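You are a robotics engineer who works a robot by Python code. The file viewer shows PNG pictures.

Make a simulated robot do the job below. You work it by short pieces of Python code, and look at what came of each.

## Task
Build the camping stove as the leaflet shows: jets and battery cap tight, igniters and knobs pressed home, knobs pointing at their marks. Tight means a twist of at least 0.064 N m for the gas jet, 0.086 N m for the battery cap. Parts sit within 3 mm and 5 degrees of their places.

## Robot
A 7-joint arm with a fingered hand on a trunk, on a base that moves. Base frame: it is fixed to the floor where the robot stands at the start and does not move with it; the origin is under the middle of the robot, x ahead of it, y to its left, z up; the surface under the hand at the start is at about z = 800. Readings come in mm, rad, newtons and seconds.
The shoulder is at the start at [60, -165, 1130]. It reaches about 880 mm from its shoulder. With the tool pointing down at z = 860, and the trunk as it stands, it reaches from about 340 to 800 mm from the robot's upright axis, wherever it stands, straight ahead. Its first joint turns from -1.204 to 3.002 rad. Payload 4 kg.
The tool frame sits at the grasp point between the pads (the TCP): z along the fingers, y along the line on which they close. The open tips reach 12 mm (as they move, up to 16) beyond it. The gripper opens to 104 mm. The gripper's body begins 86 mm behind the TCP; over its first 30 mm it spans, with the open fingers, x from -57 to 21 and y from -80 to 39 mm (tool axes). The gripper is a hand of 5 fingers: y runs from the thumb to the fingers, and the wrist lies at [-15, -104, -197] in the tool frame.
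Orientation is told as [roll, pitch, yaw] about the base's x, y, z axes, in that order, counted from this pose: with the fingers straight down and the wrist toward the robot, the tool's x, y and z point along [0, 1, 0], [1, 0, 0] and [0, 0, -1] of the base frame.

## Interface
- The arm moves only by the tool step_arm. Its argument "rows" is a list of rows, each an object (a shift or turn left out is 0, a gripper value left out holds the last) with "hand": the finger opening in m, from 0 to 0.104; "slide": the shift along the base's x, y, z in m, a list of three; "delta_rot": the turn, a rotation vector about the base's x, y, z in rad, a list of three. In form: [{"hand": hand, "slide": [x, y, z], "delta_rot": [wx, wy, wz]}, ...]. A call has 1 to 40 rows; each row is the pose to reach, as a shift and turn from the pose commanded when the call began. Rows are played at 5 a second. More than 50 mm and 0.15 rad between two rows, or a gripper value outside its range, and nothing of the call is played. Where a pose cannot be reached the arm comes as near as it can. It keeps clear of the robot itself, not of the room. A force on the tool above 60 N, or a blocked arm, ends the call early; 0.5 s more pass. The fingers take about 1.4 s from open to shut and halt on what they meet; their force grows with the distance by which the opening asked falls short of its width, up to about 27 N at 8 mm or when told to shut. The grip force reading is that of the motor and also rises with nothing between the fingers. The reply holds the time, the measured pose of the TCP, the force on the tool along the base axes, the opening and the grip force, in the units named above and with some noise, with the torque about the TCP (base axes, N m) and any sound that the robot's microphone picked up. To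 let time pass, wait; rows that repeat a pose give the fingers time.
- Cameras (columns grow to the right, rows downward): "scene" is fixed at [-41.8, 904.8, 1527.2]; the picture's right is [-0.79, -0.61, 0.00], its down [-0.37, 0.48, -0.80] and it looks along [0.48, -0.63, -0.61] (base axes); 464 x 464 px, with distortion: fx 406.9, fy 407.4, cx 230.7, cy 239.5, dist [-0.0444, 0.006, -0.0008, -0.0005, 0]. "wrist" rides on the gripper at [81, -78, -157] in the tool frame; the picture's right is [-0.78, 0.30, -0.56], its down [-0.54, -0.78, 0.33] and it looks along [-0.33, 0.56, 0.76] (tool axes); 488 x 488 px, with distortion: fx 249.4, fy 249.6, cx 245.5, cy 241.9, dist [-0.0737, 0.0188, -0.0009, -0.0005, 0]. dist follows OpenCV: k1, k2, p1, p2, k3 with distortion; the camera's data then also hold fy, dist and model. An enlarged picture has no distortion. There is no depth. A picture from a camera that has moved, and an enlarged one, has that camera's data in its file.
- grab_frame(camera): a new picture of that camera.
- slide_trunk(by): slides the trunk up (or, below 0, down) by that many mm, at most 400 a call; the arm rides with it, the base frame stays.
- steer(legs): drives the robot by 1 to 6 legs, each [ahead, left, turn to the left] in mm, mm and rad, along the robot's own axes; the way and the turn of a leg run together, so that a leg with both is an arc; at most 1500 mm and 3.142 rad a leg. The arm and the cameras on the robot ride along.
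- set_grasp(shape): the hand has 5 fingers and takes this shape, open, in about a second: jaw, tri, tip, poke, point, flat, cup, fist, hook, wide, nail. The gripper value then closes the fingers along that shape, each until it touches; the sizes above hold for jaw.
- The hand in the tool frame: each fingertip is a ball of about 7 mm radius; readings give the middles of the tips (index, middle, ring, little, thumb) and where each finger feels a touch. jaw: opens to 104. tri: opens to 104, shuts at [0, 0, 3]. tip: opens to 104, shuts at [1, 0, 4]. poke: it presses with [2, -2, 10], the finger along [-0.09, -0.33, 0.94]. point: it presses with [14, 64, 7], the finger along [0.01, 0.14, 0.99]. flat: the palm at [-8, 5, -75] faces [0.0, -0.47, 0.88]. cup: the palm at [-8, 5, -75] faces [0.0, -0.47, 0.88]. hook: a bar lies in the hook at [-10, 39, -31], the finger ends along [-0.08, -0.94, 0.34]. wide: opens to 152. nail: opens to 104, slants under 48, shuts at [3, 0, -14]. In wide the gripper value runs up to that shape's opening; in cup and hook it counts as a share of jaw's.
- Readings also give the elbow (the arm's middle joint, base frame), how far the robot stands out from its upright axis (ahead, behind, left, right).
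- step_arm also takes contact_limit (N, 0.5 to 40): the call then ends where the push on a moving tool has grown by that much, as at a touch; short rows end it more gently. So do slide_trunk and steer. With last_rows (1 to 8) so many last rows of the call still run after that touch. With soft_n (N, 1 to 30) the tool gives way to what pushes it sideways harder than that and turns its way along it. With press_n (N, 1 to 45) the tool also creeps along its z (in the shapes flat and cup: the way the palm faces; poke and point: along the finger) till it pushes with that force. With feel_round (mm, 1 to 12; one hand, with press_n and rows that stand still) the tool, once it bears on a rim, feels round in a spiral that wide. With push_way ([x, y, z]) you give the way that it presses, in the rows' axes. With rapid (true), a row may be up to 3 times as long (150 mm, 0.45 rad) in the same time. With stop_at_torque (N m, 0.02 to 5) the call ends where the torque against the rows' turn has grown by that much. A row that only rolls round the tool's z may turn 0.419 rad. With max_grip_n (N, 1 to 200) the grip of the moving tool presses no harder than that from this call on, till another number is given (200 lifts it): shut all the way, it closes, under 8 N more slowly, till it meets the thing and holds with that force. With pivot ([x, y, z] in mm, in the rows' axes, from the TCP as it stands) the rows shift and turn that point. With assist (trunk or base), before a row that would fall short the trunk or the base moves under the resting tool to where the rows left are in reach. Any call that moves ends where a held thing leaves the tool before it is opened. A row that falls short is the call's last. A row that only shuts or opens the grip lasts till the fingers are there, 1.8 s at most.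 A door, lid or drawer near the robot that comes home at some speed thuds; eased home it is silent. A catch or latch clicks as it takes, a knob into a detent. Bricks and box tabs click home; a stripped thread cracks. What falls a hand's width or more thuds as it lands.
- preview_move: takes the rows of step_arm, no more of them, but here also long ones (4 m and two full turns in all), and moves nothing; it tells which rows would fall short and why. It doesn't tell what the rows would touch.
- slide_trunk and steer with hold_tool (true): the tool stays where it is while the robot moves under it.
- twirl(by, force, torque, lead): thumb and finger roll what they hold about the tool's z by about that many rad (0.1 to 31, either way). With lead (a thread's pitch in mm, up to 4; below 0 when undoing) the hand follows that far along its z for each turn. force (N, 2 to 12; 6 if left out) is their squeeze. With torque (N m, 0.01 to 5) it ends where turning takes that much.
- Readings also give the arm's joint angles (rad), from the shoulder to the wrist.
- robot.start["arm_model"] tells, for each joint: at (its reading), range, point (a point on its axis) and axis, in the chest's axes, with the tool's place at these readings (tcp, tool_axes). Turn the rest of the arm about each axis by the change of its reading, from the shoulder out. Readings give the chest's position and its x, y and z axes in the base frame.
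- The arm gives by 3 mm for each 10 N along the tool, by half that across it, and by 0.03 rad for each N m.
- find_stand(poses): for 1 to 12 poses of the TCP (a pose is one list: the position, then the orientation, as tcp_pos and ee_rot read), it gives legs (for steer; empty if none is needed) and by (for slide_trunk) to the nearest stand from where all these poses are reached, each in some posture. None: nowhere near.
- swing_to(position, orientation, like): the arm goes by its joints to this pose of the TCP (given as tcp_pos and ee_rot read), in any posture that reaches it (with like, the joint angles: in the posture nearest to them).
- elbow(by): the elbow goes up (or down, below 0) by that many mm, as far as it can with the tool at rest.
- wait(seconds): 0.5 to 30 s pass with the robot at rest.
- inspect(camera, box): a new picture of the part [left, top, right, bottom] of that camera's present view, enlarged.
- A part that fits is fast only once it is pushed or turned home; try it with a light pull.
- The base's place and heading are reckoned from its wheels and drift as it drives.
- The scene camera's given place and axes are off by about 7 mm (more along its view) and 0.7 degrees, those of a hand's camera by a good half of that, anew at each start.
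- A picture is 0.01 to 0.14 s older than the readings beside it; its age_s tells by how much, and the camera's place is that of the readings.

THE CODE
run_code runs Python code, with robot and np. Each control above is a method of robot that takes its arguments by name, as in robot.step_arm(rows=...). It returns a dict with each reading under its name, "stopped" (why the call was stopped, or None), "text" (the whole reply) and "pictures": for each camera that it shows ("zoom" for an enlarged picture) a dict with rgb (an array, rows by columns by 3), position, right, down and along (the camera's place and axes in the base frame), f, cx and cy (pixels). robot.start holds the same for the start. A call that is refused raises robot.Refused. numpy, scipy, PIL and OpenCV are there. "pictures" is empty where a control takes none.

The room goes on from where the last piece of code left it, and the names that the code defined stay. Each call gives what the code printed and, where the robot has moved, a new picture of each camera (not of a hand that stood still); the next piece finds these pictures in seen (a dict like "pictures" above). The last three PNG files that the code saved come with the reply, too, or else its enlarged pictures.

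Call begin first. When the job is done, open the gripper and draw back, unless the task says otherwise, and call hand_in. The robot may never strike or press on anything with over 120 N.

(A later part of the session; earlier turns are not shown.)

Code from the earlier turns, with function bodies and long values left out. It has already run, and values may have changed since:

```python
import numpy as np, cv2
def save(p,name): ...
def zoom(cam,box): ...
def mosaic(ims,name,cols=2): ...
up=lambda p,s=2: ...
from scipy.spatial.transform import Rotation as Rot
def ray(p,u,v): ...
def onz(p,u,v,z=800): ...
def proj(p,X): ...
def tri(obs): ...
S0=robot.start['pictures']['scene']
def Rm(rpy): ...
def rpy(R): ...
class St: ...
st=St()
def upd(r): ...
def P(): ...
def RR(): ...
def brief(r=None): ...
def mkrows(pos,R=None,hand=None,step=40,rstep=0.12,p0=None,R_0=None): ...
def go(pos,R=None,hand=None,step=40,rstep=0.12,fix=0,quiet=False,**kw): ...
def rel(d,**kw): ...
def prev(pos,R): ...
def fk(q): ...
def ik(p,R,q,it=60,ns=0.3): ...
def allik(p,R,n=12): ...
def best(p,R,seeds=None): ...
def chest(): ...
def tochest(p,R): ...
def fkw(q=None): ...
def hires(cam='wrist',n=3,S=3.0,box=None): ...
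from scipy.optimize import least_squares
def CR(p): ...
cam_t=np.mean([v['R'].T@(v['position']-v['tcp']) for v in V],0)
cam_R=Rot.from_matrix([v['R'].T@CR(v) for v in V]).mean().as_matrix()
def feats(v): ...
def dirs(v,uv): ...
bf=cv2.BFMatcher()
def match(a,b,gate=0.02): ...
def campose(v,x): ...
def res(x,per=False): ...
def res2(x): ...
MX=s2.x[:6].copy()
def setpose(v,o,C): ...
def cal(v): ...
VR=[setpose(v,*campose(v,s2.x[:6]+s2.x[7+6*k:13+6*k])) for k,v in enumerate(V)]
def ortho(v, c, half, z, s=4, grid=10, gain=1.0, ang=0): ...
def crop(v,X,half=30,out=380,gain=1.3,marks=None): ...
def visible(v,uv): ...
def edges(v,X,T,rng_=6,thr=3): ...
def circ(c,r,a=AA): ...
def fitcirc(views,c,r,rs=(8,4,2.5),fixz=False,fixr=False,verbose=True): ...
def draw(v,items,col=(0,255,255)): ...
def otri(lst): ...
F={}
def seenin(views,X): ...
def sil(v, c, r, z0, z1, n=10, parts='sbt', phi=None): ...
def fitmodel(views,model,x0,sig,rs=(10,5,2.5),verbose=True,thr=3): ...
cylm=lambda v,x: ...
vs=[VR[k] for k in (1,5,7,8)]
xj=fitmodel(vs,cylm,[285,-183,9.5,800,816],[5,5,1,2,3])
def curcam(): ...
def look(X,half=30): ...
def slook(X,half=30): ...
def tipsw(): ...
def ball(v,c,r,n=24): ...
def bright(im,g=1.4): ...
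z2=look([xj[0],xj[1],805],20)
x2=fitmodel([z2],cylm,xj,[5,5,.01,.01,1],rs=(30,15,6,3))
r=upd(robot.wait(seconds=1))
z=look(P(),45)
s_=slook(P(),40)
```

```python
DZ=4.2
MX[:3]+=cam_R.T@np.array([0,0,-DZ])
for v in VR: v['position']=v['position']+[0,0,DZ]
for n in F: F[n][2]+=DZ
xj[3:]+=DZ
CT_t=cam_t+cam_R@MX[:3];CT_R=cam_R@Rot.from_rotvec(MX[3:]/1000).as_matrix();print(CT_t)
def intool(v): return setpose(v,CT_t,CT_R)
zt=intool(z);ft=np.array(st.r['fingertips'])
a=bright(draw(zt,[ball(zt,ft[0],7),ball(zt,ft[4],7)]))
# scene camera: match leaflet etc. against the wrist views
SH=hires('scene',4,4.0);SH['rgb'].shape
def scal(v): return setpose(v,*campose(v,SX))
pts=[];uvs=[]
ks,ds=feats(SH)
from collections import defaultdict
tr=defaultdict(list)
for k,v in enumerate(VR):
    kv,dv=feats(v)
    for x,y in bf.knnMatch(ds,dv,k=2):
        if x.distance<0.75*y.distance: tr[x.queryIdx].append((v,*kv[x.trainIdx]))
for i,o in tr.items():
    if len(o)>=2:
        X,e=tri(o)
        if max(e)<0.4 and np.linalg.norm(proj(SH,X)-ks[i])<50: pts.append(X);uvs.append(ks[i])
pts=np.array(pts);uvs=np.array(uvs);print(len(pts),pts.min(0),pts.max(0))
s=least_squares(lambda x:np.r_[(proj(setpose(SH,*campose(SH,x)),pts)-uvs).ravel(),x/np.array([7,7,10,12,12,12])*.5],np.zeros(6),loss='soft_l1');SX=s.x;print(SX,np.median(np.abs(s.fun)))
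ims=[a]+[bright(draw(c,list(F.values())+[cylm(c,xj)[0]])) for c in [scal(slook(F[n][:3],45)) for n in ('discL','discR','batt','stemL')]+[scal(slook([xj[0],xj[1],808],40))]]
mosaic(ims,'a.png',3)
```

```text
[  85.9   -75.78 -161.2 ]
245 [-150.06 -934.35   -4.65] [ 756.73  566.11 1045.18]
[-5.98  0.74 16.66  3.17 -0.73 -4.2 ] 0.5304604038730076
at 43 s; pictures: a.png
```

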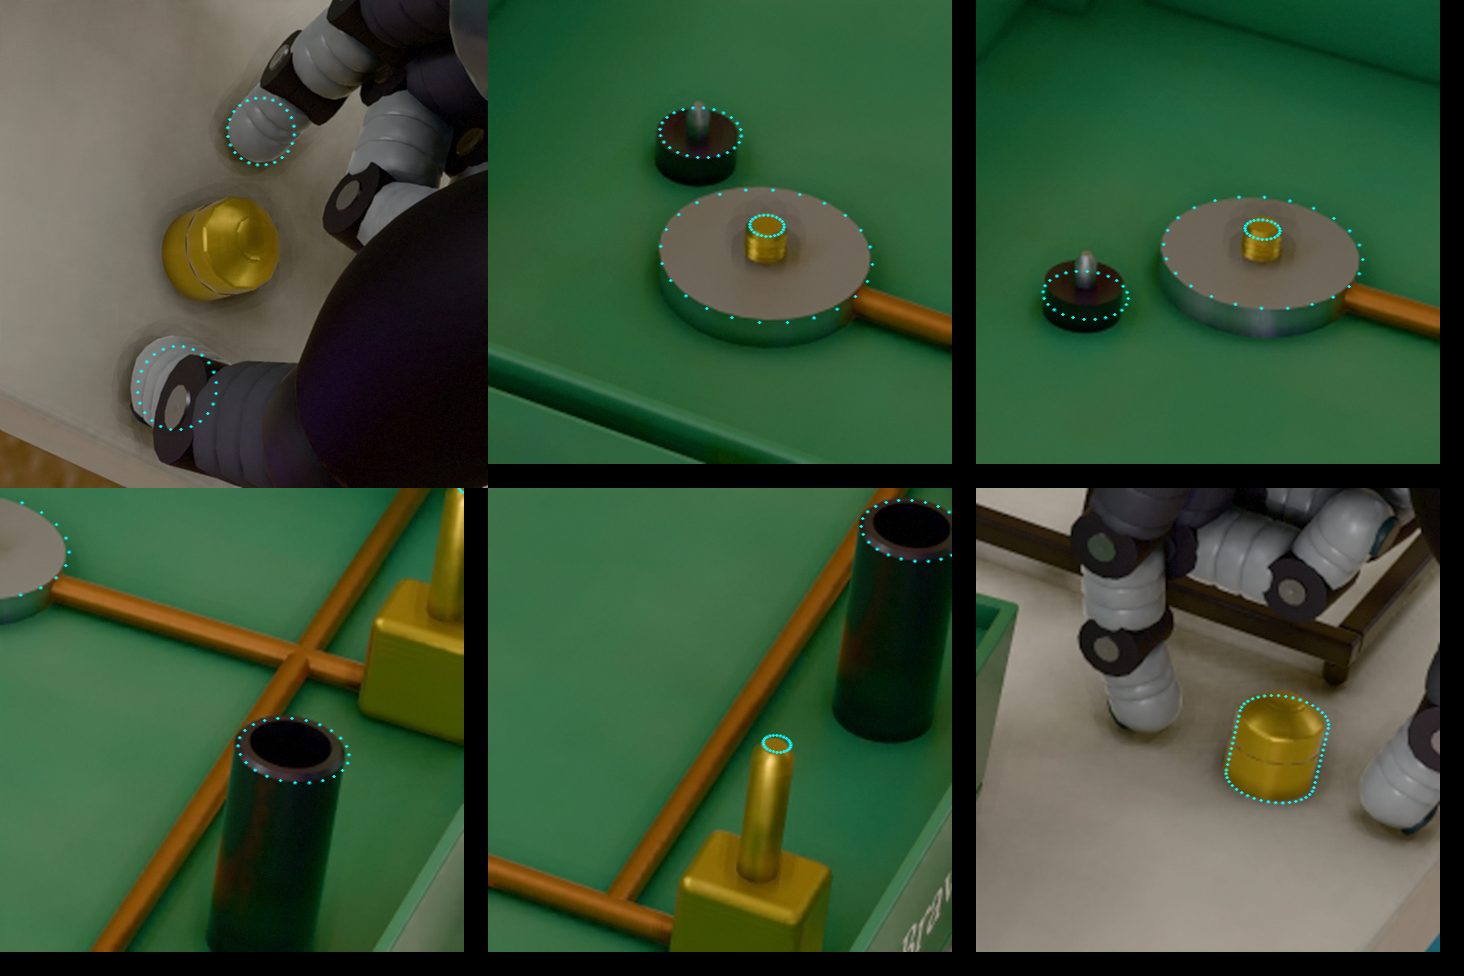

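```python
def curcam():
    R=RR();C=R@CT_R
    return dict(position=P()+R@CT_t,right=C[:,0],down=C[:,1],along=C[:,2],f=249.4,fy=249.6,cx=245.5,cy=241.9,dist=np.array([-0.0737,0.0188,-0.0009,-0.0005,0]))
def tooled(z):
    R=RR();z=setpose(z,P()+R@CT_t,R@CT_R);z['tcp']=P();z['R']=R;return z
def look(X,half=30):
    c=curcam();u=proj(c,X);d=np.dot(np.array(X)-c['position'],c['along']);h=max(12,half*249.4/d)
    u=np.clip(u,h,488-h)
    return tooled(zoom('wrist',[u[0]-h,u[1]-h,u[0]+h,u[1]+h]))
S0c=scal(S0)
def slook(X,half=30):
    u=proj(S0c,X);d=np.dot(np.array(X)-S0c['position'],S0c['along']);h=max(8,half*407/d);u=np.clip(u,h,464-h)
    return scal(zoom('scene',[u[0]-h,u[1]-h,u[0]+h,u[1]+h]))
def tipmid(): return tipsw().mean(0)
z2=look([xj[0],xj[1],808],22)
x2=fitmodel([z2],cylm,xj,[5,5,.01,.01,1],rs=(30,15,6,3));print(P(),tipmid())
d=x2[:2]-tipmid()[:2];print(d)
rel([d[0],d[1],3.0])
z2=look([xj[0],xj[1],808],22)
x2=fitmodel([z2],cylm,xj,[5,5,.01,.01,1],rs=(30,15,6,3));print(x2[:2]-tipmid()[:2])
r=upd(robot.step_arm(rows=[{'hand':0.026}]));print(r['fingertips'])
r=upd(robot.step_arm(rows=[{'hand':0.0}],max_grip_n=8));print(r['text'])
z=look(P(),35);s_=slook(P(),35)
mosaic([bright(z['rgb']),bright(s_['rgb'])],'a.png',2)
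```

```text
[ 286.53 -182.68    8.87  800.08  814.59] n 60 med 0.48
[ 286.9 -183.   811.5] [ 286.57 -182.7   808.05]
[-0.04  0.02]
t 44.1 p [287.2, -183.7, 813.9] rot [-0.002, -0.006, 0.006] F [1.2, -0.2, -1.1] T [0.03, 0.02, 0.03] w 38.7 g 0.1 stop None
[ 287.05 -183.47    8.87  800.08  814.51] n 60 med 0.5
[0.38 0.39]
[[0.1, 20.1, 4.6], [-9.2, -4.5, -47.1], [-25.8, -7.5, -55.2], [-36.1, -8.3, -61.3], [0.7, -21.7, 2.9]]
time: 46.5
tcp_pos: [287.0, -183.5, 814.3]
ee_rot: [-0.002, -0.006, 0.006]
ft_force: [0.1, 0.1, 0.8]
mean force: [0.18, -0.04, 0.07]
torque: [-0.04, -0.02, 0.0]
width: 12.0
gripper_force: 8.6
shape: tip
fingertips: [[1.4, 12.5, 3.6], [-8.6, -3.4, -50.8], [-25.3, -6.9, -60.5], [-35.9, -8.7, -66.2], [-0.2, -16.7, 3.1]]
touch: [[0.9, 8.2, 3.8], -, -, -, [0.5, -9.7, 3.0]]
joint angles: [0.908, 1.497, -1.812, 2.094, 0.028, -0.595, 1.557]
elbow: [8.9, -355.6, 1234.3]
joints allow a turn about the tool's z of: [2.269, -0.349]
trunk travel left (down, up): [-758.0, 152.0]
robot x, y, heading: [-77.4, 148.7, 0.002]
stands out: [409.0, 240.0, 240.0, 575.0]
chest position: [-78.8, 142.5, 1263.0]
chest axes: [[1.0, -0.0043, -0.001], [0.0043, 1.0, 0.0037], [0.001, -0.0038, 1.0]]
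at 47 s; pictures: scene, wrist, a.png
```

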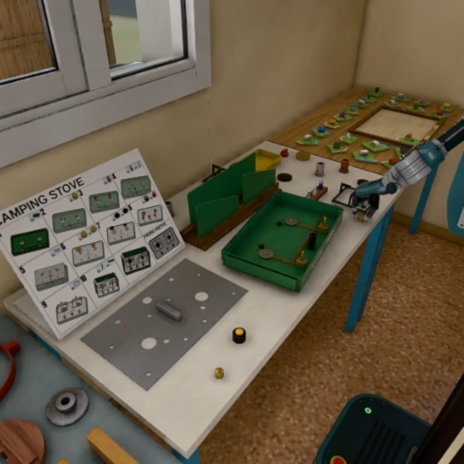

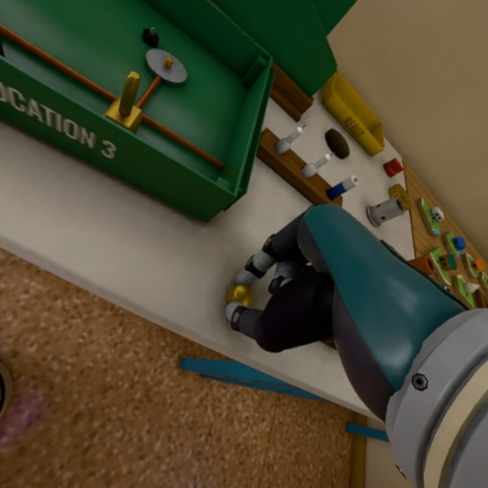

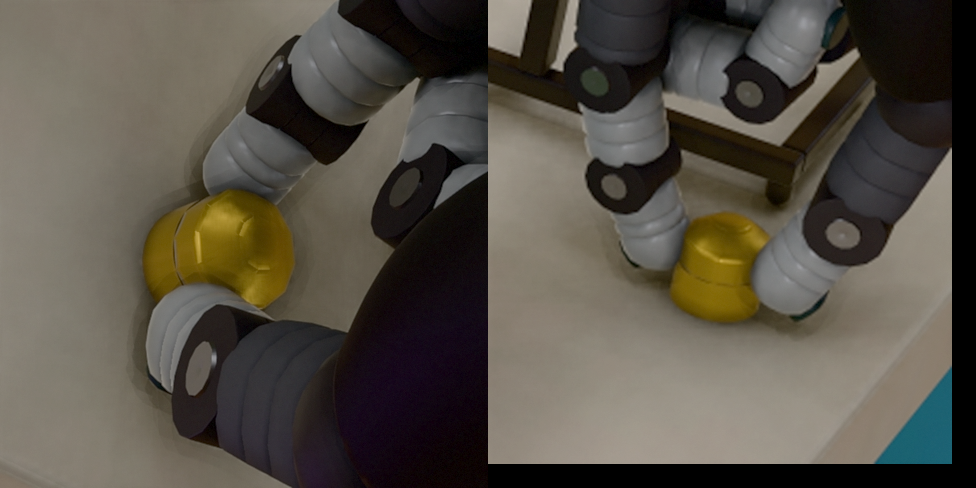

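```python
def tiltR(tx,ty):
    a=np.array([tx,ty,1.]);a/=np.linalg.norm(a);k=np.cross([0,0,1.],a);s=np.linalg.norm(k)
    return np.eye(3) if s<1e-9 else Rot.from_rotvec(k/s*np.arcsin(s)).as_matrix()
def body(segs):
    # segs: (r,z0,z1,parts); x = bottom centre xyz, tilt x, tilt y (degrees)
    def m(v,x):
        R=tiltR(*np.radians(x[3:5])) if len(x)>3 else np.eye(3);lv={'position':R.T@(v['position']-x[:3])}
        XT=[sil(lv,[0,0],r,z0,z1,parts=p) for r,z0,z1,p in segs]
        return np.vstack([a for a,b in XT])@R.T+x[:3],np.vstack([b for a,b in XT])@R.T
    return m
def shift(v,d): 
    w=dict(v);w['position']=v['position']+np.array(d);return w
def loc(vs,XT,rs=(20,10,5,2.5),sig=(3,3,1.5),verbose=True):
    # how far the features XT appear shifted in these views; the views are corrected by minus that
    X,T=XT
    d=fitmodel(vs,lambda v,x:(X+x,T),[0,0,0],sig,rs=rs,verbose=verbose)
    return d
def circs(*cs): 
    L=[circ(c[:3],c[3]) for c in cs];return np.vstack([a for a,b in L]),np.vstack([b for a,b in L])
def show(vs,items,name='a.png',cols=3,g=1.4):
    mosaic([draw(dict(v,rgb=bright(v['rgb'],g)),items(v) if callable(items) else items) for v in vs],name,cols)
JET=body([(8.87,0,14.6,'sbt')])
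rel([0,0,25],step=8,quiet=True);rel([0,0,70],quiet=True)
yaw=0.3
go([F['discR'][0],F['discR'][1],905],[0,0,yaw],fix=1,quiet=True)
go([F['discR'][0],F['discR'][1],848],[0,0,yaw],fix=1)
r=upd(robot.wait(seconds=0.5));print(r['fingertips'],r['touch'],r['joint angles'])
zd=look(F['discR'][:3],32);zp=look(P()+[0,0,-6],22);sp=slook(P()+[0,0,-18],36)
d=loc([zd],circs(F['discR']));ds=loc([sp],circs(F['discR']),sig=(1,1,.01))
zd,zp,sp=shift(zd,-d),shift(zp,-d),shift(sp,-ds)
xp=fitmodel([zp,sp],JET,np.r_[P()-d+RR()@[0.7,-0.75,14.4],0,0],[2,2,2,3,3],rs=(20,10,5,3))
print('off',xp[:3]-F['discR'][:3],'in tool',RR().T@(xp[:3]-P()+d))
show([zd,zp,sp],lambda v:[F['discR'],F['studR'],JET(v,xp)[0]])
```

```text
t 53.3 p [448.1, -23.4, 848.1] rot [0.0, 0.001, 0.299] F [-0.7, 0.3, -0.4] T [0.04, -0.03, 0.0] w 13.5 g 8.0 stop None
    ['touch: [[0.8, 8.1, 3.6], -, -, -, [0.1, -10.6, 2.9]]']
[[1.4, 12.5, 3.6], [-7.8, -2.3, -59.0], [-25.1, -3.8, -64.8], [-37.0, -4.9, -70.3], [1.4, -14.7, 2.1]] [[0.8, 7.7, 4.6], None, None, None, [0.0, -9.8, 3.4]] [1.075, 0.988, -1.606, 1.848, 0.616, -0.757, 0.948]
[ 0.82 -1.47 -1.92] n 37 med 0.26
[ 0.26  0.69 -0.  ] n 43 med 0.24
[446.95 -22.36 834.66   0.     0.  ] n 90 med 0.53
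off [ 0.12  1.44 17.68] in tool [-0.25 -0.3  15.56]
at 54 s; pictures: scene, wrist, a.png
```

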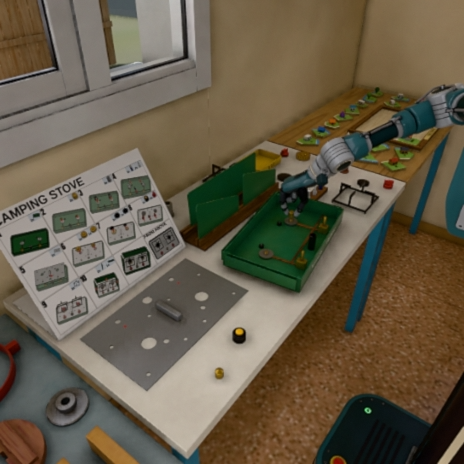

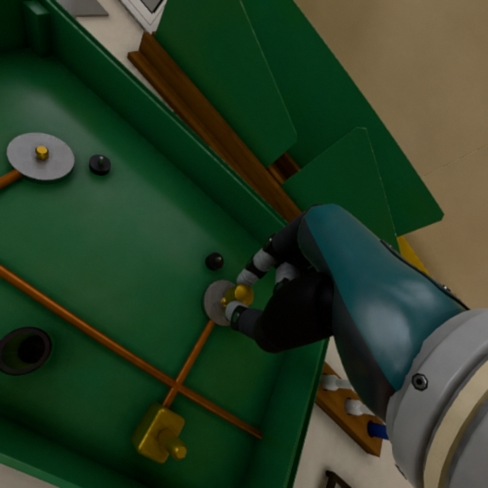

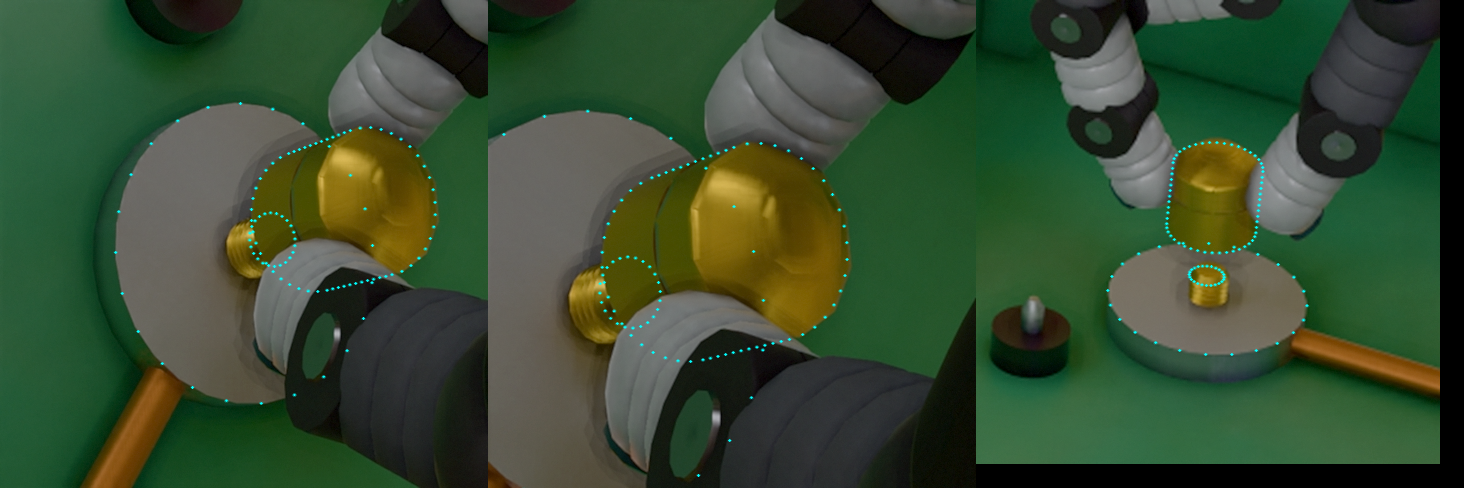

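```python
def tiltR(tx,ty): return Rot.from_rotvec([-ty,tx,0]).as_matrix()
sL=slook(F['discL'][:3],45);sR=slook(F['discR'][:3],45)
for n,sv in (('discL',sL),('discR',sR)):
    c=F[n];print(n,c);F[n]=fitcirc(VR+[sv],np.r_[c[:2],816.0],20.0,rs=(6,4,2.5),fixz=True,fixr=True)
    print('  free',fitcirc(VR+[sv],c[:3],20.0,rs=(6,4,2.5),verbose=False))
for n,sv in (('sockL',sL),('sockR',sR)):
    c=F[n];F[n]=fitcirc(VR+[sv],np.r_[c[:2],816.5],7.9,rs=(4,2.5),fixz=True)
def measure(model,tgt,feat,off,hz=32,hp=22,sig=(2,2,2,3,3),name='a.png',scene=True,pz=6,extra=[],rs=(20,10,5,3),tilt0=(0,0)):
    upd(robot.wait(seconds=0.5))
    XT=circs(*feat);bot=P()+RR()@np.array(off)
    zd=look(np.mean([f[:3] for f in feat],0),hz);zp=look(bot+[0,0,pz],hp)
    d=loc([zd],XT);zd,zp=shift(zd,-d),shift(zp,-d);vs=[zp]
    if scene:
        sp=slook((bot+[0,0,2*pz]+feat[0][:3])/2,max(hz+4,hp+8));ds=loc([sp],XT,sig=(1,1,.01));sp=shift(sp,-ds);vs.append(sp)
    xp=fitmodel(vs,model,np.r_[bot-d,tilt0],sig,rs=rs)
    o=RR().T@(xp[:3]-P()+d)
    print('part - target',xp[:3]-np.array(tgt[:3]),'tilt',xp[3:],'in tool',o)
    show([zd]+vs,lambda v:list(feat)+extra+[model(v,xp)[0]],name)
    return xp,o,d
xp,o,d=measure(JET,F['discR'],[F['discR']],[0.7,-0.5,14.4])
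```

```text
discL [419.76 153.52 815.81  20.03]
[419.75 153.48 816.    20.  ] n 350 med 0.2
  free [419.72 153.48 816.31  20.01]
discR [446.83 -23.79 816.98  19.98]
[446.92 -23.78 816.74  20.  ] n 385 med 0.28
  free [446.91 -23.78 816.75  19.99]
[450.33 131.07 816.5    7.82] n 438 med 0.45
[469.4    6.97 816.5    7.93] n 357 med 0.4
[ 0.86 -1.57 -2.11] n 35 med 0.25
[ 0.31  0.36 -0.  ] n 43 med 0.28
[447.06 -22.38 834.49  -0.84  -0.02] n 89 med 0.53
part - target [ 0.14  1.4  17.75] tilt [-0.84 -0.02] in tool [-0.44 -0.1  15.93]
at 54 s; pictures: scene, wrist, a.png
```

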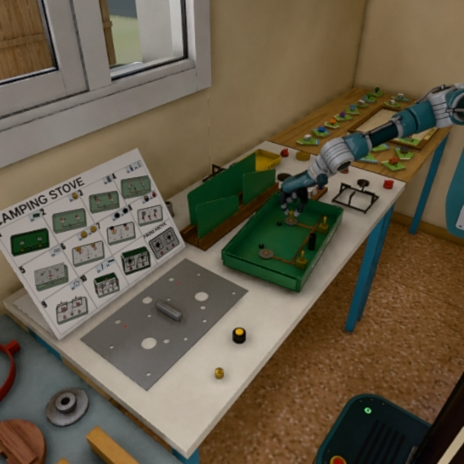

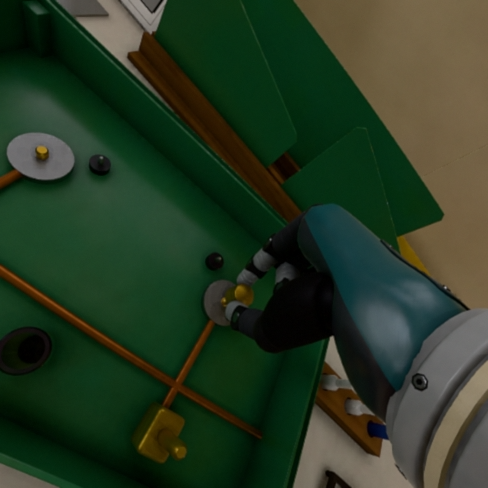

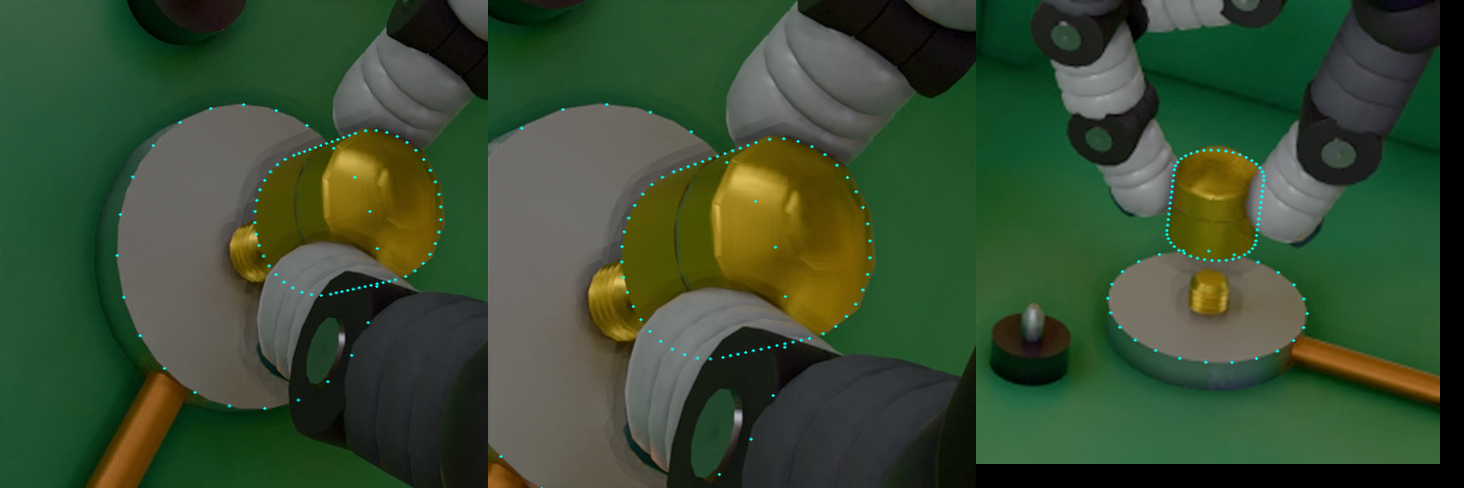

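```python
def nudge(d,w=(0,0,0),n=None,quiet=True,**kw):
    d=np.array(d,float);w=np.array(w,float)
    n=n or max(1,int(np.ceil(max(np.linalg.norm(d)/8,np.linalg.norm(w)/0.08))))
    r=upd(robot.step_arm(rows=[{'slide':(d*i/n/1000).tolist(),'delta_rot':(w*i/n).tolist()} for i in range(1,n+1)],**kw))
    if not quiet or r['stopped']: brief()
    snd(r)
    return r
def snd(r):
    for k in r:
        if 'sound' in k or 'hear' in k: print('   SOUND',k,r[k])
nudge([-0.14,-1.4,-9])
xp,o,d=measure(JET,F['discR'],[F['discR']],o)
```

```text
[ 1.92 -1.19 -2.64] n 31 med 0.19
[ 0.36  0.27 -0.  ] n 38 med 0.31
[447.08 -23.42 823.21  -1.57   0.08] n 88 med 0.47
part - target [0.16 0.36 6.48] tilt [-1.57  0.08] in tool [-0.42 -0.01 15.92]
at 56 s; pictures: scene, wrist, a.png
```

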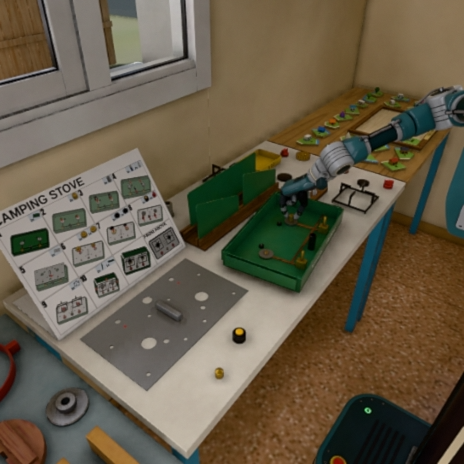

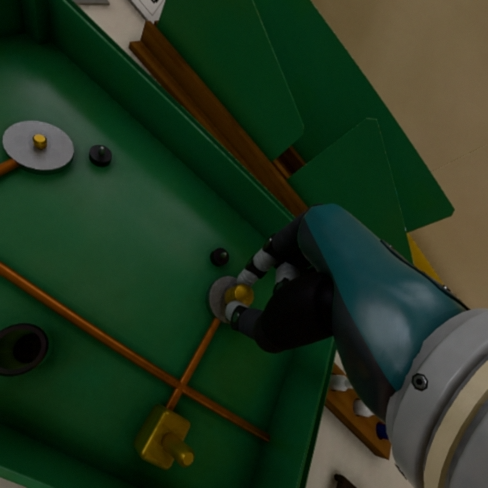

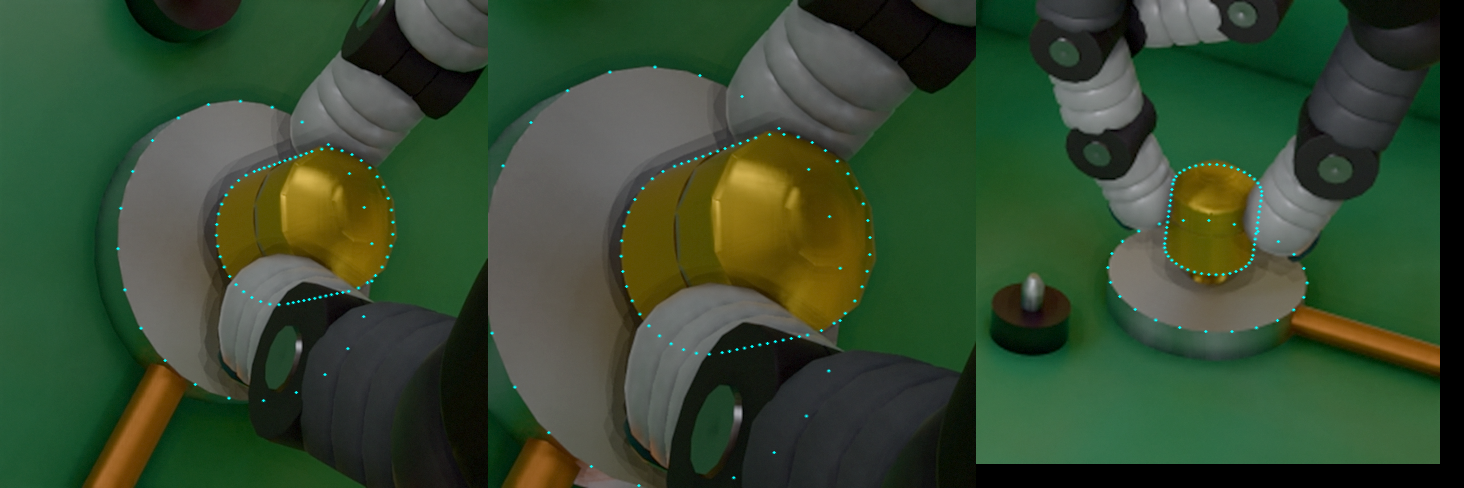

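```python
def force(t=1.0):
    r=upd(robot.wait(seconds=t));return np.array(r['mean force'])
print(force(),P())
r=nudge([-0.1,-0.3,-6],n=12,contact_limit=2.5,quiet=False)
print(force(),P(),st.r['touch'])
xp,o,d=measure(JET,F['discR'],[F['discR']],o)
```

```text
[-0.22  0.12 -0.25] [449.  -24.1 836.5]
t 58.6 p [447.6, -23.1, 834.9] rot [0.0, 0.001, 0.299] F [1.3, -2.3, -1.0] T [-0.01, 0.01, -0.01] w 13.4 g 7.5 stop stopped in row 8: the force on the tool changed by as much as was asked; the commanded pose now lies on the row's line, as far along as the tool got
[ 0.83 -2.49 -1.19] [447.3 -22.8 834.5] [[-1.8, 7.6, 3.7], None, None, None, [-0.4, -10.2, 3.1]]
[ 1.04 -1.21 -2.63] n 30 med 0.19
[ 0.35  0.22 -0.  ] n 38 med 0.23
[446.99 -23.68 820.76  -2.71   0.32] n 90 med 0.58
part - target [0.07 0.1  4.03] tilt [-2.71  0.32] in tool [-2.21  0.1  16.47]
at 60 s; pictures: scene, wrist, a.png
```

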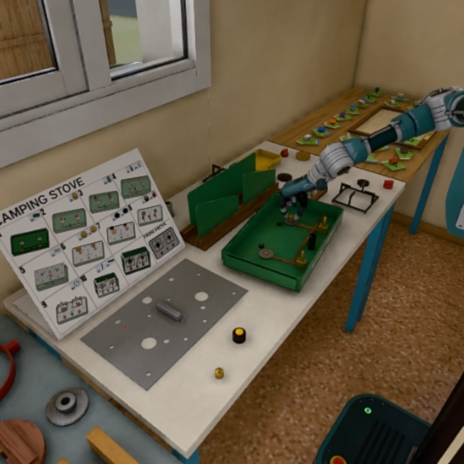

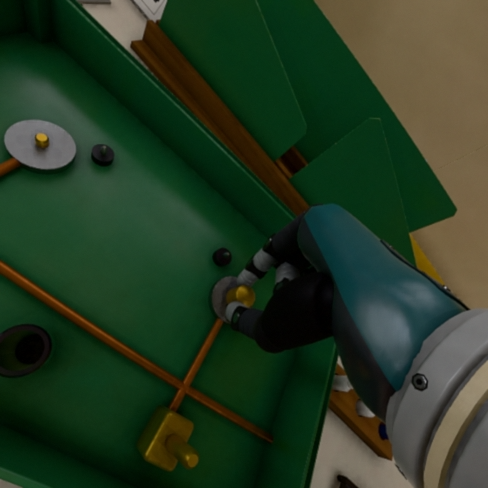

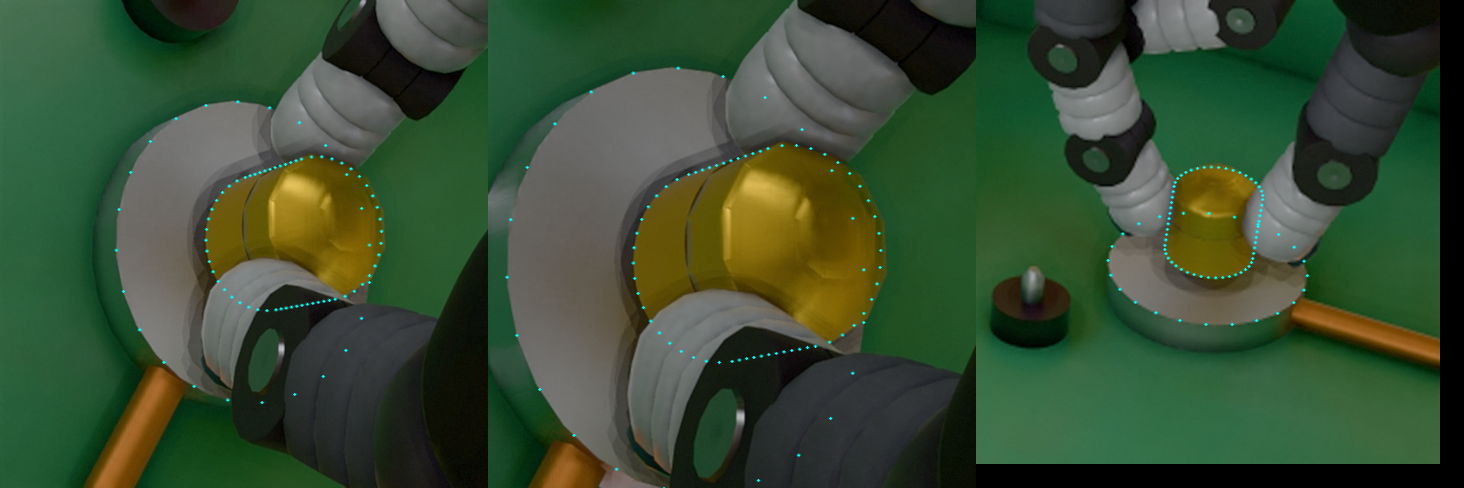

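```python
dd=RR()@np.array([-2.0,0.3,0]);print(dd)
nudge(dd,n=2,quiet=False);print(force(),P(),st.r['touch'],st.r['fingertips'])
xp,o,d=measure(JET,F['discR'],[F['discR']],[-0.5,0,16])
```

```text
[ 0.88 -1.82 -0.  ]
t 60.7 p [447.5, -23.7, 835.4] rot [0.0, 0.001, 0.301] F [1.8, -0.7, -1.3] T [0.01, -0.02, 0.04] w 12.9 g 7.5 stop None
[ 0.55 -0.53 -0.92] [447.9 -23.8 835.7] [[-1.7, 7.4, 5.2], None, None, None, [0.5, -10.4, 3.5]] [[0.5, 13.0, 5.1], [-8.0, -3.9, -55.8], [-25.2, -5.7, -63.0], [-35.5, -6.2, -67.9], [2.6, -15.8, 2.5]]
[ 1.29 -1.28 -2.02] n 33 med 0.25
[ 0.36  0.25 -0.  ] n 38 med 0.23
[446.96 -23.69 820.55  -0.8   -0.46] n 89 med 0.5
part - target [0.04 0.09 3.81] tilt [-0.8  -0.46] in tool [-1.22  0.   17.17]
at 62 s; pictures: scene, wrist, a.png
```

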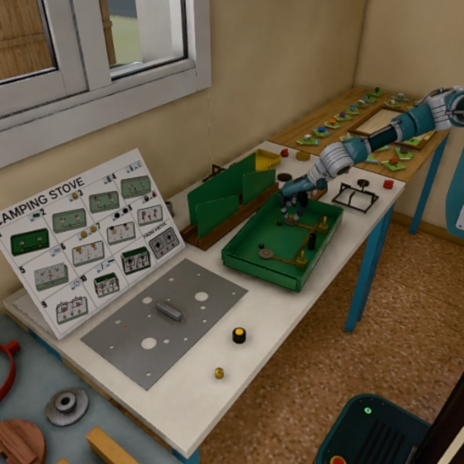

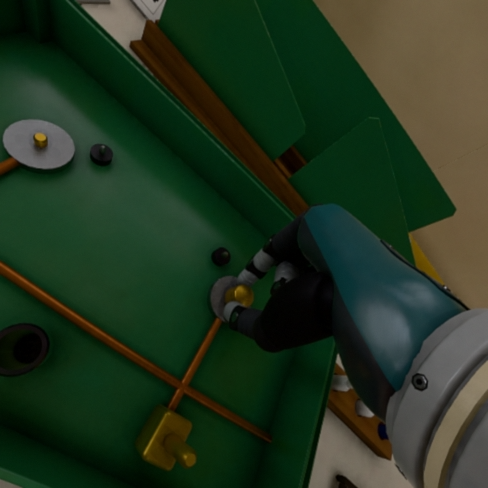

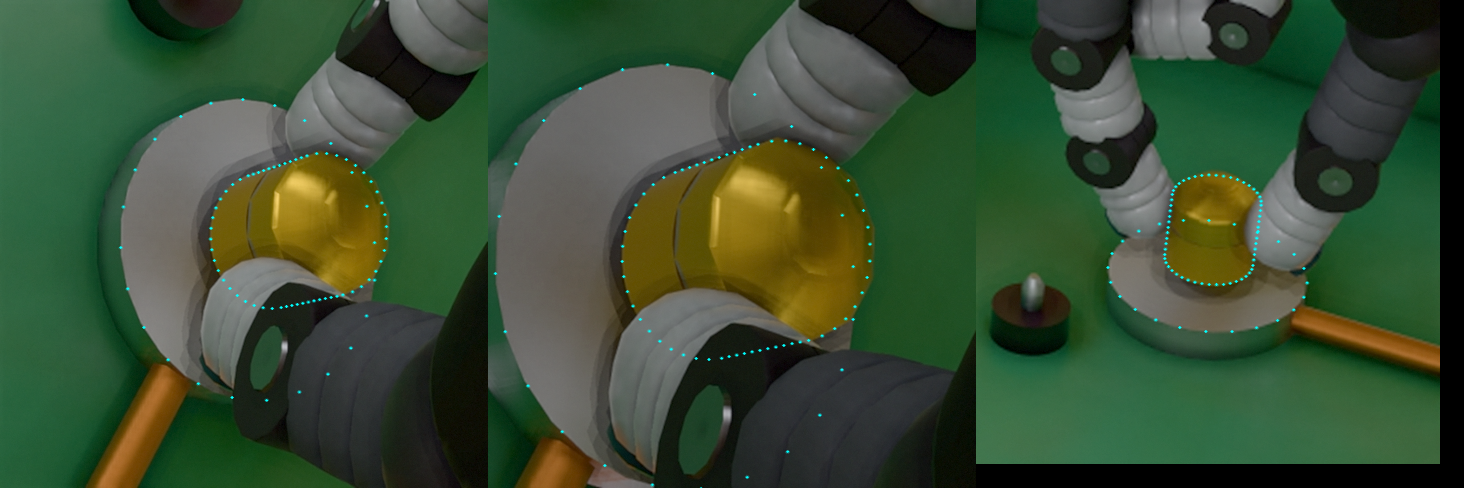

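```python
nudge(RR()@np.array([-0.8,0,0])+[0,0,-2.2],n=3,quiet=False);print(force(),P(),st.r['touch'])
r=upd(robot.twirl(by=3.14,force=6,torque=0.09,lead=1.5));print(r['text'])
xp,o,d=measure(JET,F['discR'],[F['discR']],[-0.5,0,15])
```

```text
t 63.2 p [449.3, -23.0, 833.9] rot [0.002, -0.001, 0.301] F [0.4, 2.8, 3.2] T [0.04, -0.01, 0.05] w 13.4 g 7.9 stop None
[0.06 3.33 3.28] [449.3 -22.9 833.9] [[0.5, 8.0, 3.6], None, None, None, [1.1, -9.6, 2.1]]
time: 75.0
tcp_pos: [448.6, -26.5, 832.4]
ee_rot: [0.0, 0.001, 0.299]
ft_force: [-0.5, -0.5, -1.0]
torque: [-0.02, -0.02, -0.02]
width: 18.8
gripper_force: 0.0
shape: tip
fingertips: [[3.9, 16.3, 4.2], [-7.8, -3.5, -50.5], [-25.1, -4.6, -59.3], [-36.4, -7.6, -64.6], [-2.5, -19.8, 2.4]]
joint angles: [1.038, 0.977, -1.604, 1.813, 0.585, -0.728, 0.955]
elbow: [157.0, -289.3, 1159.9]
trunk travel left (down, up): [-756.0, 154.0]
robot x, y, heading: [-77.5, 148.7, 0.002]
stands out: [574.0, 240.0, 240.0, 508.0]
chest position: [-76.6, 143.0, 1260.8]
chest axes: [[1.0, -0.0043, -0.0022], [0.0043, 1.0, 0.003], [0.0022, -0.003, 1.0]]
fingers rolled: 3.194
strokes: 5
[ 1.95 -1.37 -1.33] n 34 med 0.22
[ 0.32  0.28 -0.  ] n 40 med 0.3
[446.7  -23.55 819.7    1.48  -1.72] n 115 med 0.63
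part - target [-0.22  0.23  2.97] tilt [ 1.48 -1.72] in tool [ 1.43  0.41 14.12]
at 75 s; pictures: scene, wrist, a.png
```

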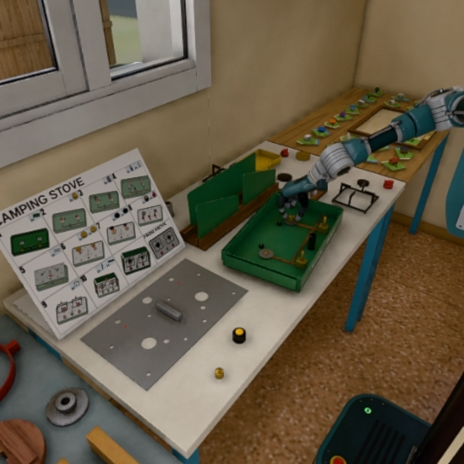

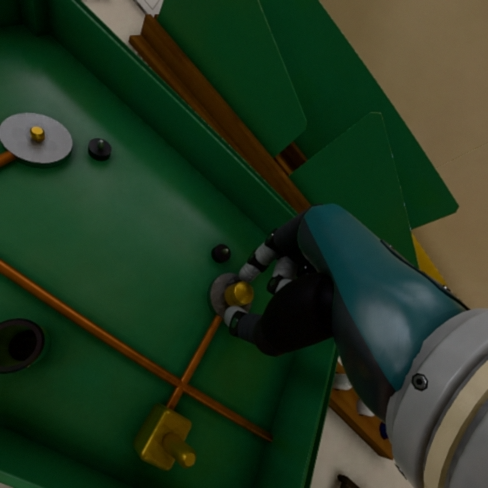

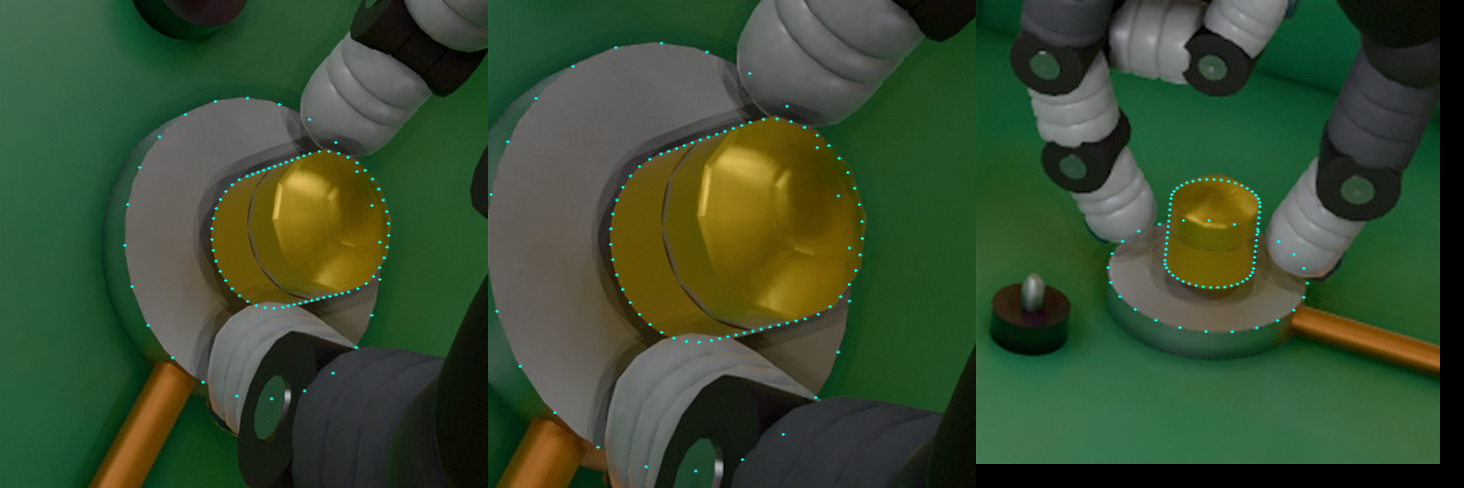

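```python
def tw(**k):
    r=upd(robot.twirl(**k));print(r['time'],r['tcp_pos'],r['ft_force'],r['torque'],r['width'],'|',r['stopped'],'|',r['text'].split('chest axes')[1].split('\n',1)[1].replace('\n',' ; '));return r
tw(by=14,force=8,torque=0.09,lead=1.6)
xp,o,d=measure(JET,F['discR'],[F['discR']],[0,0,14.5])
```

```text
137.2 [438.0, -22.6, 827.0] [-0.4, -1.2, -0.2] [0.0, 0.01, -0.01] 27.7 | None | fingers rolled: 13.998 ; strokes: 18
[-0.49 -2.26 -1.36] n 45 med 0.26
[ 0.37  0.29 -0.  ] n 35 med 0.37
[435.86 -21.23 810.93   1.23  -0.38] n 45 med 1.01
part - target [-11.06   2.54  -5.81] tilt [ 1.23 -0.38] in tool [-2.53  0.78 17.25]
at 138 s; pictures: scene, wrist, a.png
```

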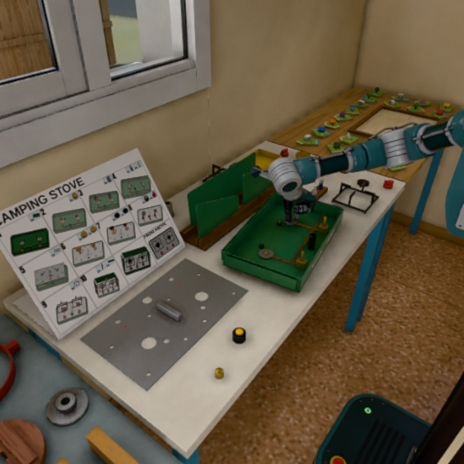

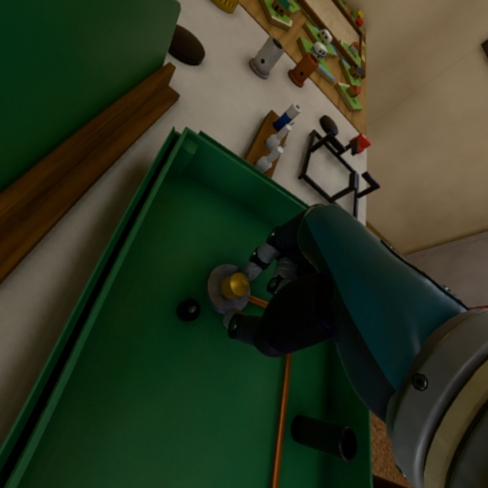

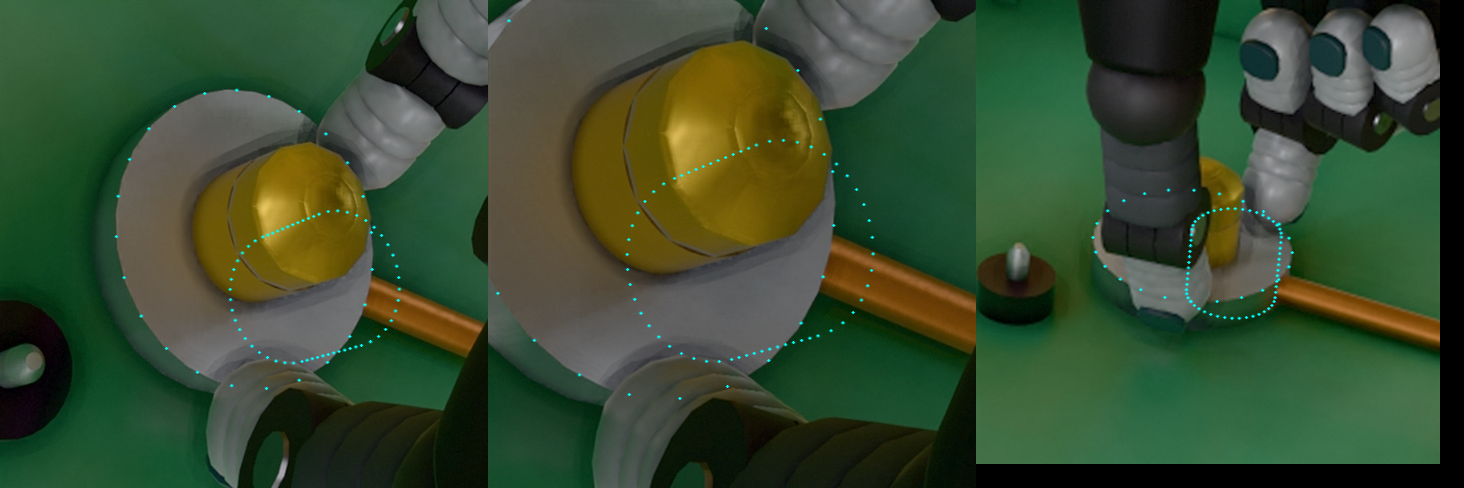

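```python
print(st.r['text'])
xp,o,d=measure(JET,F['discR'],[F['discR']],RR().T@(F['discR'][:3]+d-P()),scene=False,sig=(.05,.05,2,.01,.01))
SH2=hires('scene',2,2.0);SH1=cv2.resize(SH['rgb'],SH2['rgb'].shape[:2],interpolation=cv2.INTER_AREA)
mosaic([bright(SH1[250:750,330:900]),bright(SH2['rgb'][250:750,330:900])],'b.png')
```

```text
time: 137.8
tcp_pos: [438.0, -22.6, 826.8]
ee_rot: [-0.007, -0.005, -1.558]
ft_force: [-0.8, 0.0, -0.1]
mean force: [0.21, -0.46, 0.06]
torque: [-0.01, 0.02, -0.01]
width: 28.3
gripper_force: 0.0
shape: tip
fingertips: [[0.4, 20.5, 3.4], [-8.1, -3.2, -48.1], [-25.3, -7.3, -55.5], [-36.3, -7.9, -62.7], [-0.2, -21.3, 3.8]]
touch: [[2.4, 20.8, 11.9], -, -, -, -]
joint angles: [0.883, 0.489, -1.283, 1.496, 0.576, -1.984, 2.436]
elbow: [221.9, -162.8, 1069.6]
trunk travel left (down, up): [-757.0, 153.0]
robot x, y, heading: [-77.5, 148.6, 0.002]
stands out: [555.0, 240.0, 240.0, 386.0]
chest position: [-75.7, 143.2, 1263.4]
chest axes: [[1.0, -0.0043, -0.0026], [0.0043, 1.0, 0.0022], [0.0026, -0.0022, 1.0]]
[-0.43 -2.24 -1.24] n 45 med 0.28
[446.97 -23.84 816.78   0.    -0.  ] n 59 med 0.88
part - target [ 0.05 -0.06  0.04] tilt [ 0. -0.] in tool [ 8.58  3.54 11.41]
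at 138 s; pictures: scene, wrist, a.png, b.png
```

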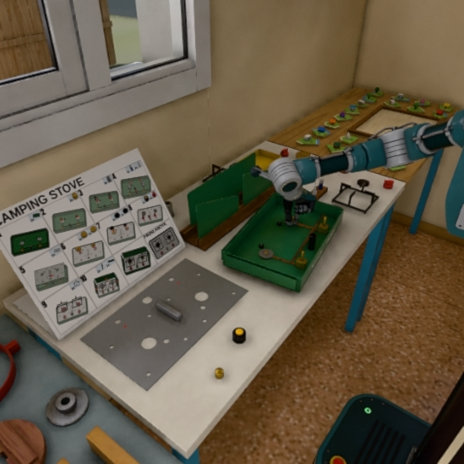

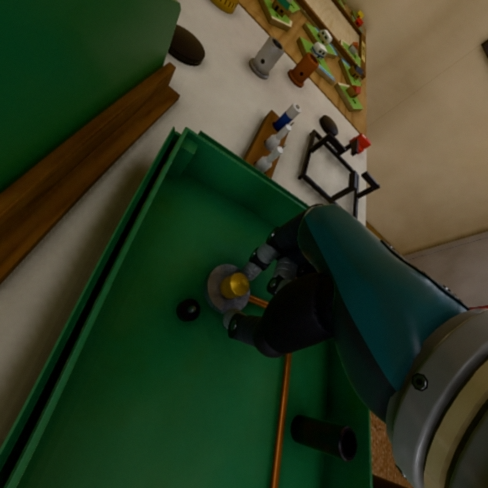

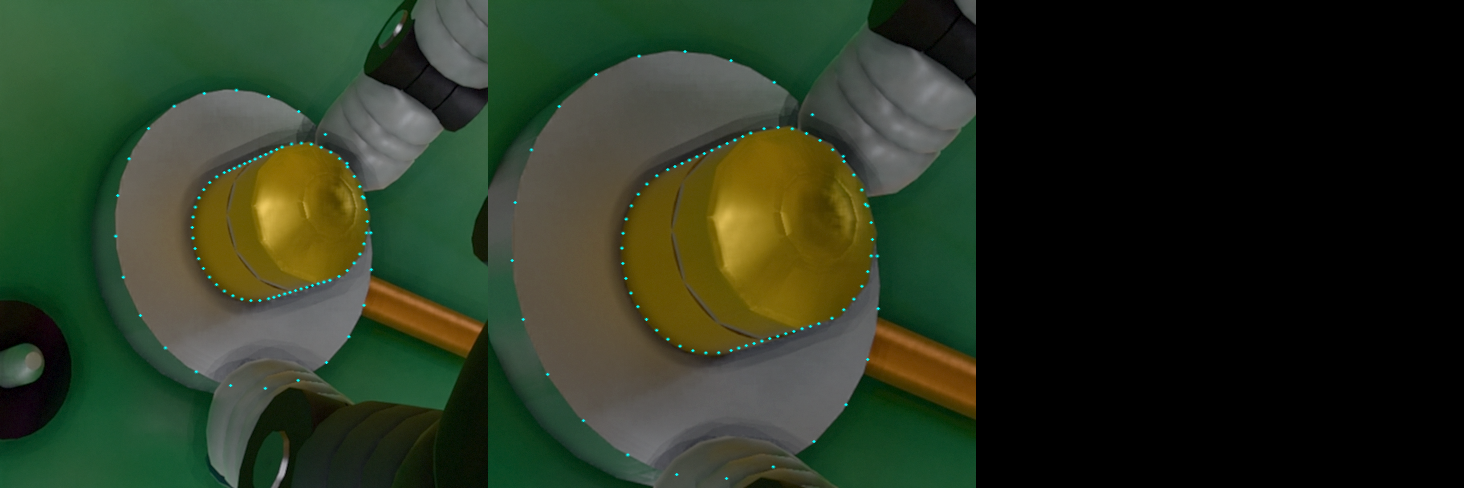

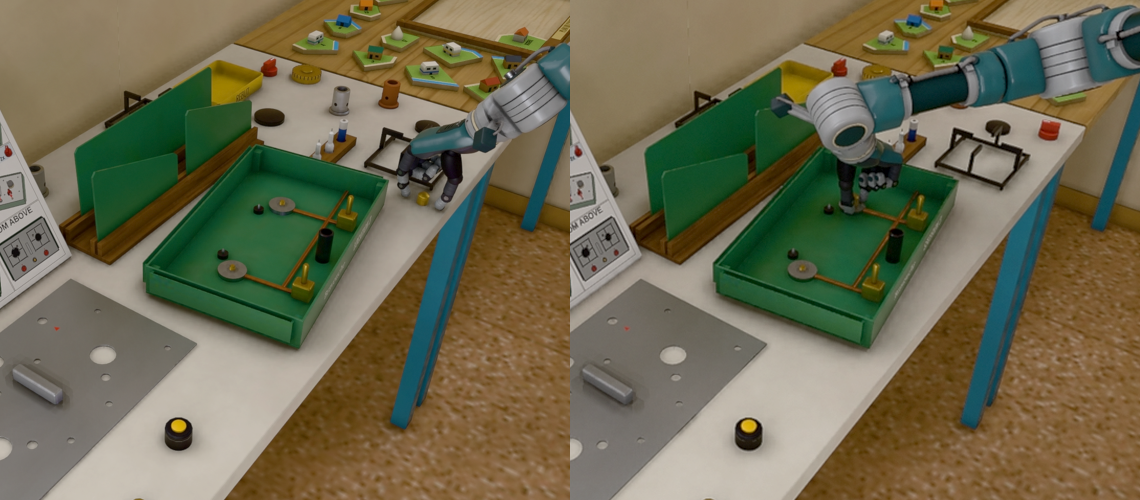

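```python
nudge([0,0,4],n=2);upd(robot.step_arm(rows=[{'hand':0.034}]));nudge([0,0,30])
go([447.5,-24.5,865],[0,0,0.6],fix=1)
def align(X,feat,tol=0.5,it=4,hz=32,mid=None,verbose=True,d0=None):
    # bring the middle of the pinch (or tool point mid) to the world point X, by sight of feat
    for i in range(it):
        upd(robot.wait(seconds=0.5))
        d0=np.zeros(3) if d0 is None else d0
        zd=look(np.mean([f[:3] for f in feat],0)+d0,hz);d=d0+loc([shift(zd,-d0)],circs(*feat),verbose=False);d0=d
        m=P()+RR()@np.array(mid if mid is not None else [0.4,-0.6,0])
        e=np.array(X)+d-m
        if verbose: print('  align e',e,'d',d)
        if np.linalg.norm(e[:2])<tol and abs(e[2])<2*tol: break
        if i<it-1: nudge(e)
    return d
d=align([F['discR'][0],F['discR'][1],843],[F['discR']],tol=1)
d=align([F['discR'][0],F['discR'][1],831],[F['discR']],d0=d)
print(st.r['text'])
```

```text
t 145.3 p [449.0, -25.5, 864.9] rot [0.006, 0.002, 0.601] F [-0.3, 0.6, 0.7] T [0.04, 0.03, -0.01] w 33.6 g 0.1 stop None
  align e [ -0.73   0.96 -23.71] d [ 0.63 -0.57 -1.41]
  align e [0.46 0.84 0.55] d [ 1.22 -0.09 -1.44]
  align e [  0.51   0.99 -11.7 ] d [ 1.27 -0.14 -1.6 ]
  align e [ 0.4  -1.36  1.25] d [ 1.65 -1.99 -2.25]
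  align e [ 0.15 -0.1   0.46] d [ 1.61 -0.44 -2.24]
time: 150.3
tcp_pos: [449.1, -24.1, 828.3]
ee_rot: [0.006, 0.002, 0.601]
ft_force: [-0.3, 1.0, -0.5]
mean force: [-0.24, -0.46, -0.01]
torque: [0.02, 0.05, 0.03]
width: 33.6
gripper_force: 0.1
shape: tip
fingertips: [[0.4, 24.8, 3.8], [-8.1, -3.2, -48.1], [-25.3, -7.3, -55.5], [-36.3, -7.9, -62.7], [-0.3, -25.4, 2.7]]
joint angles: [1.267, 0.969, -1.885, 1.726, 0.918, -0.449, 0.538]
elbow: [174.9, -291.0, 1193.3]
trunk travel left (down, up): [-757.0, 153.0]
robot x, y, heading: [-77.5, 148.7, 0.002]
stands out: [583.0, 240.0, 240.0, 512.0]
chest position: [-76.6, 142.9, 1260.1]
chest axes: [[1.0, -0.0042, -0.0024], [0.0042, 1.0, 0.003], [0.0024, -0.003, 1.0]]
at 150 s; pictures: scene, wrist, 276_zoom.png, 279_zoom.png, 282_zoom.png
```

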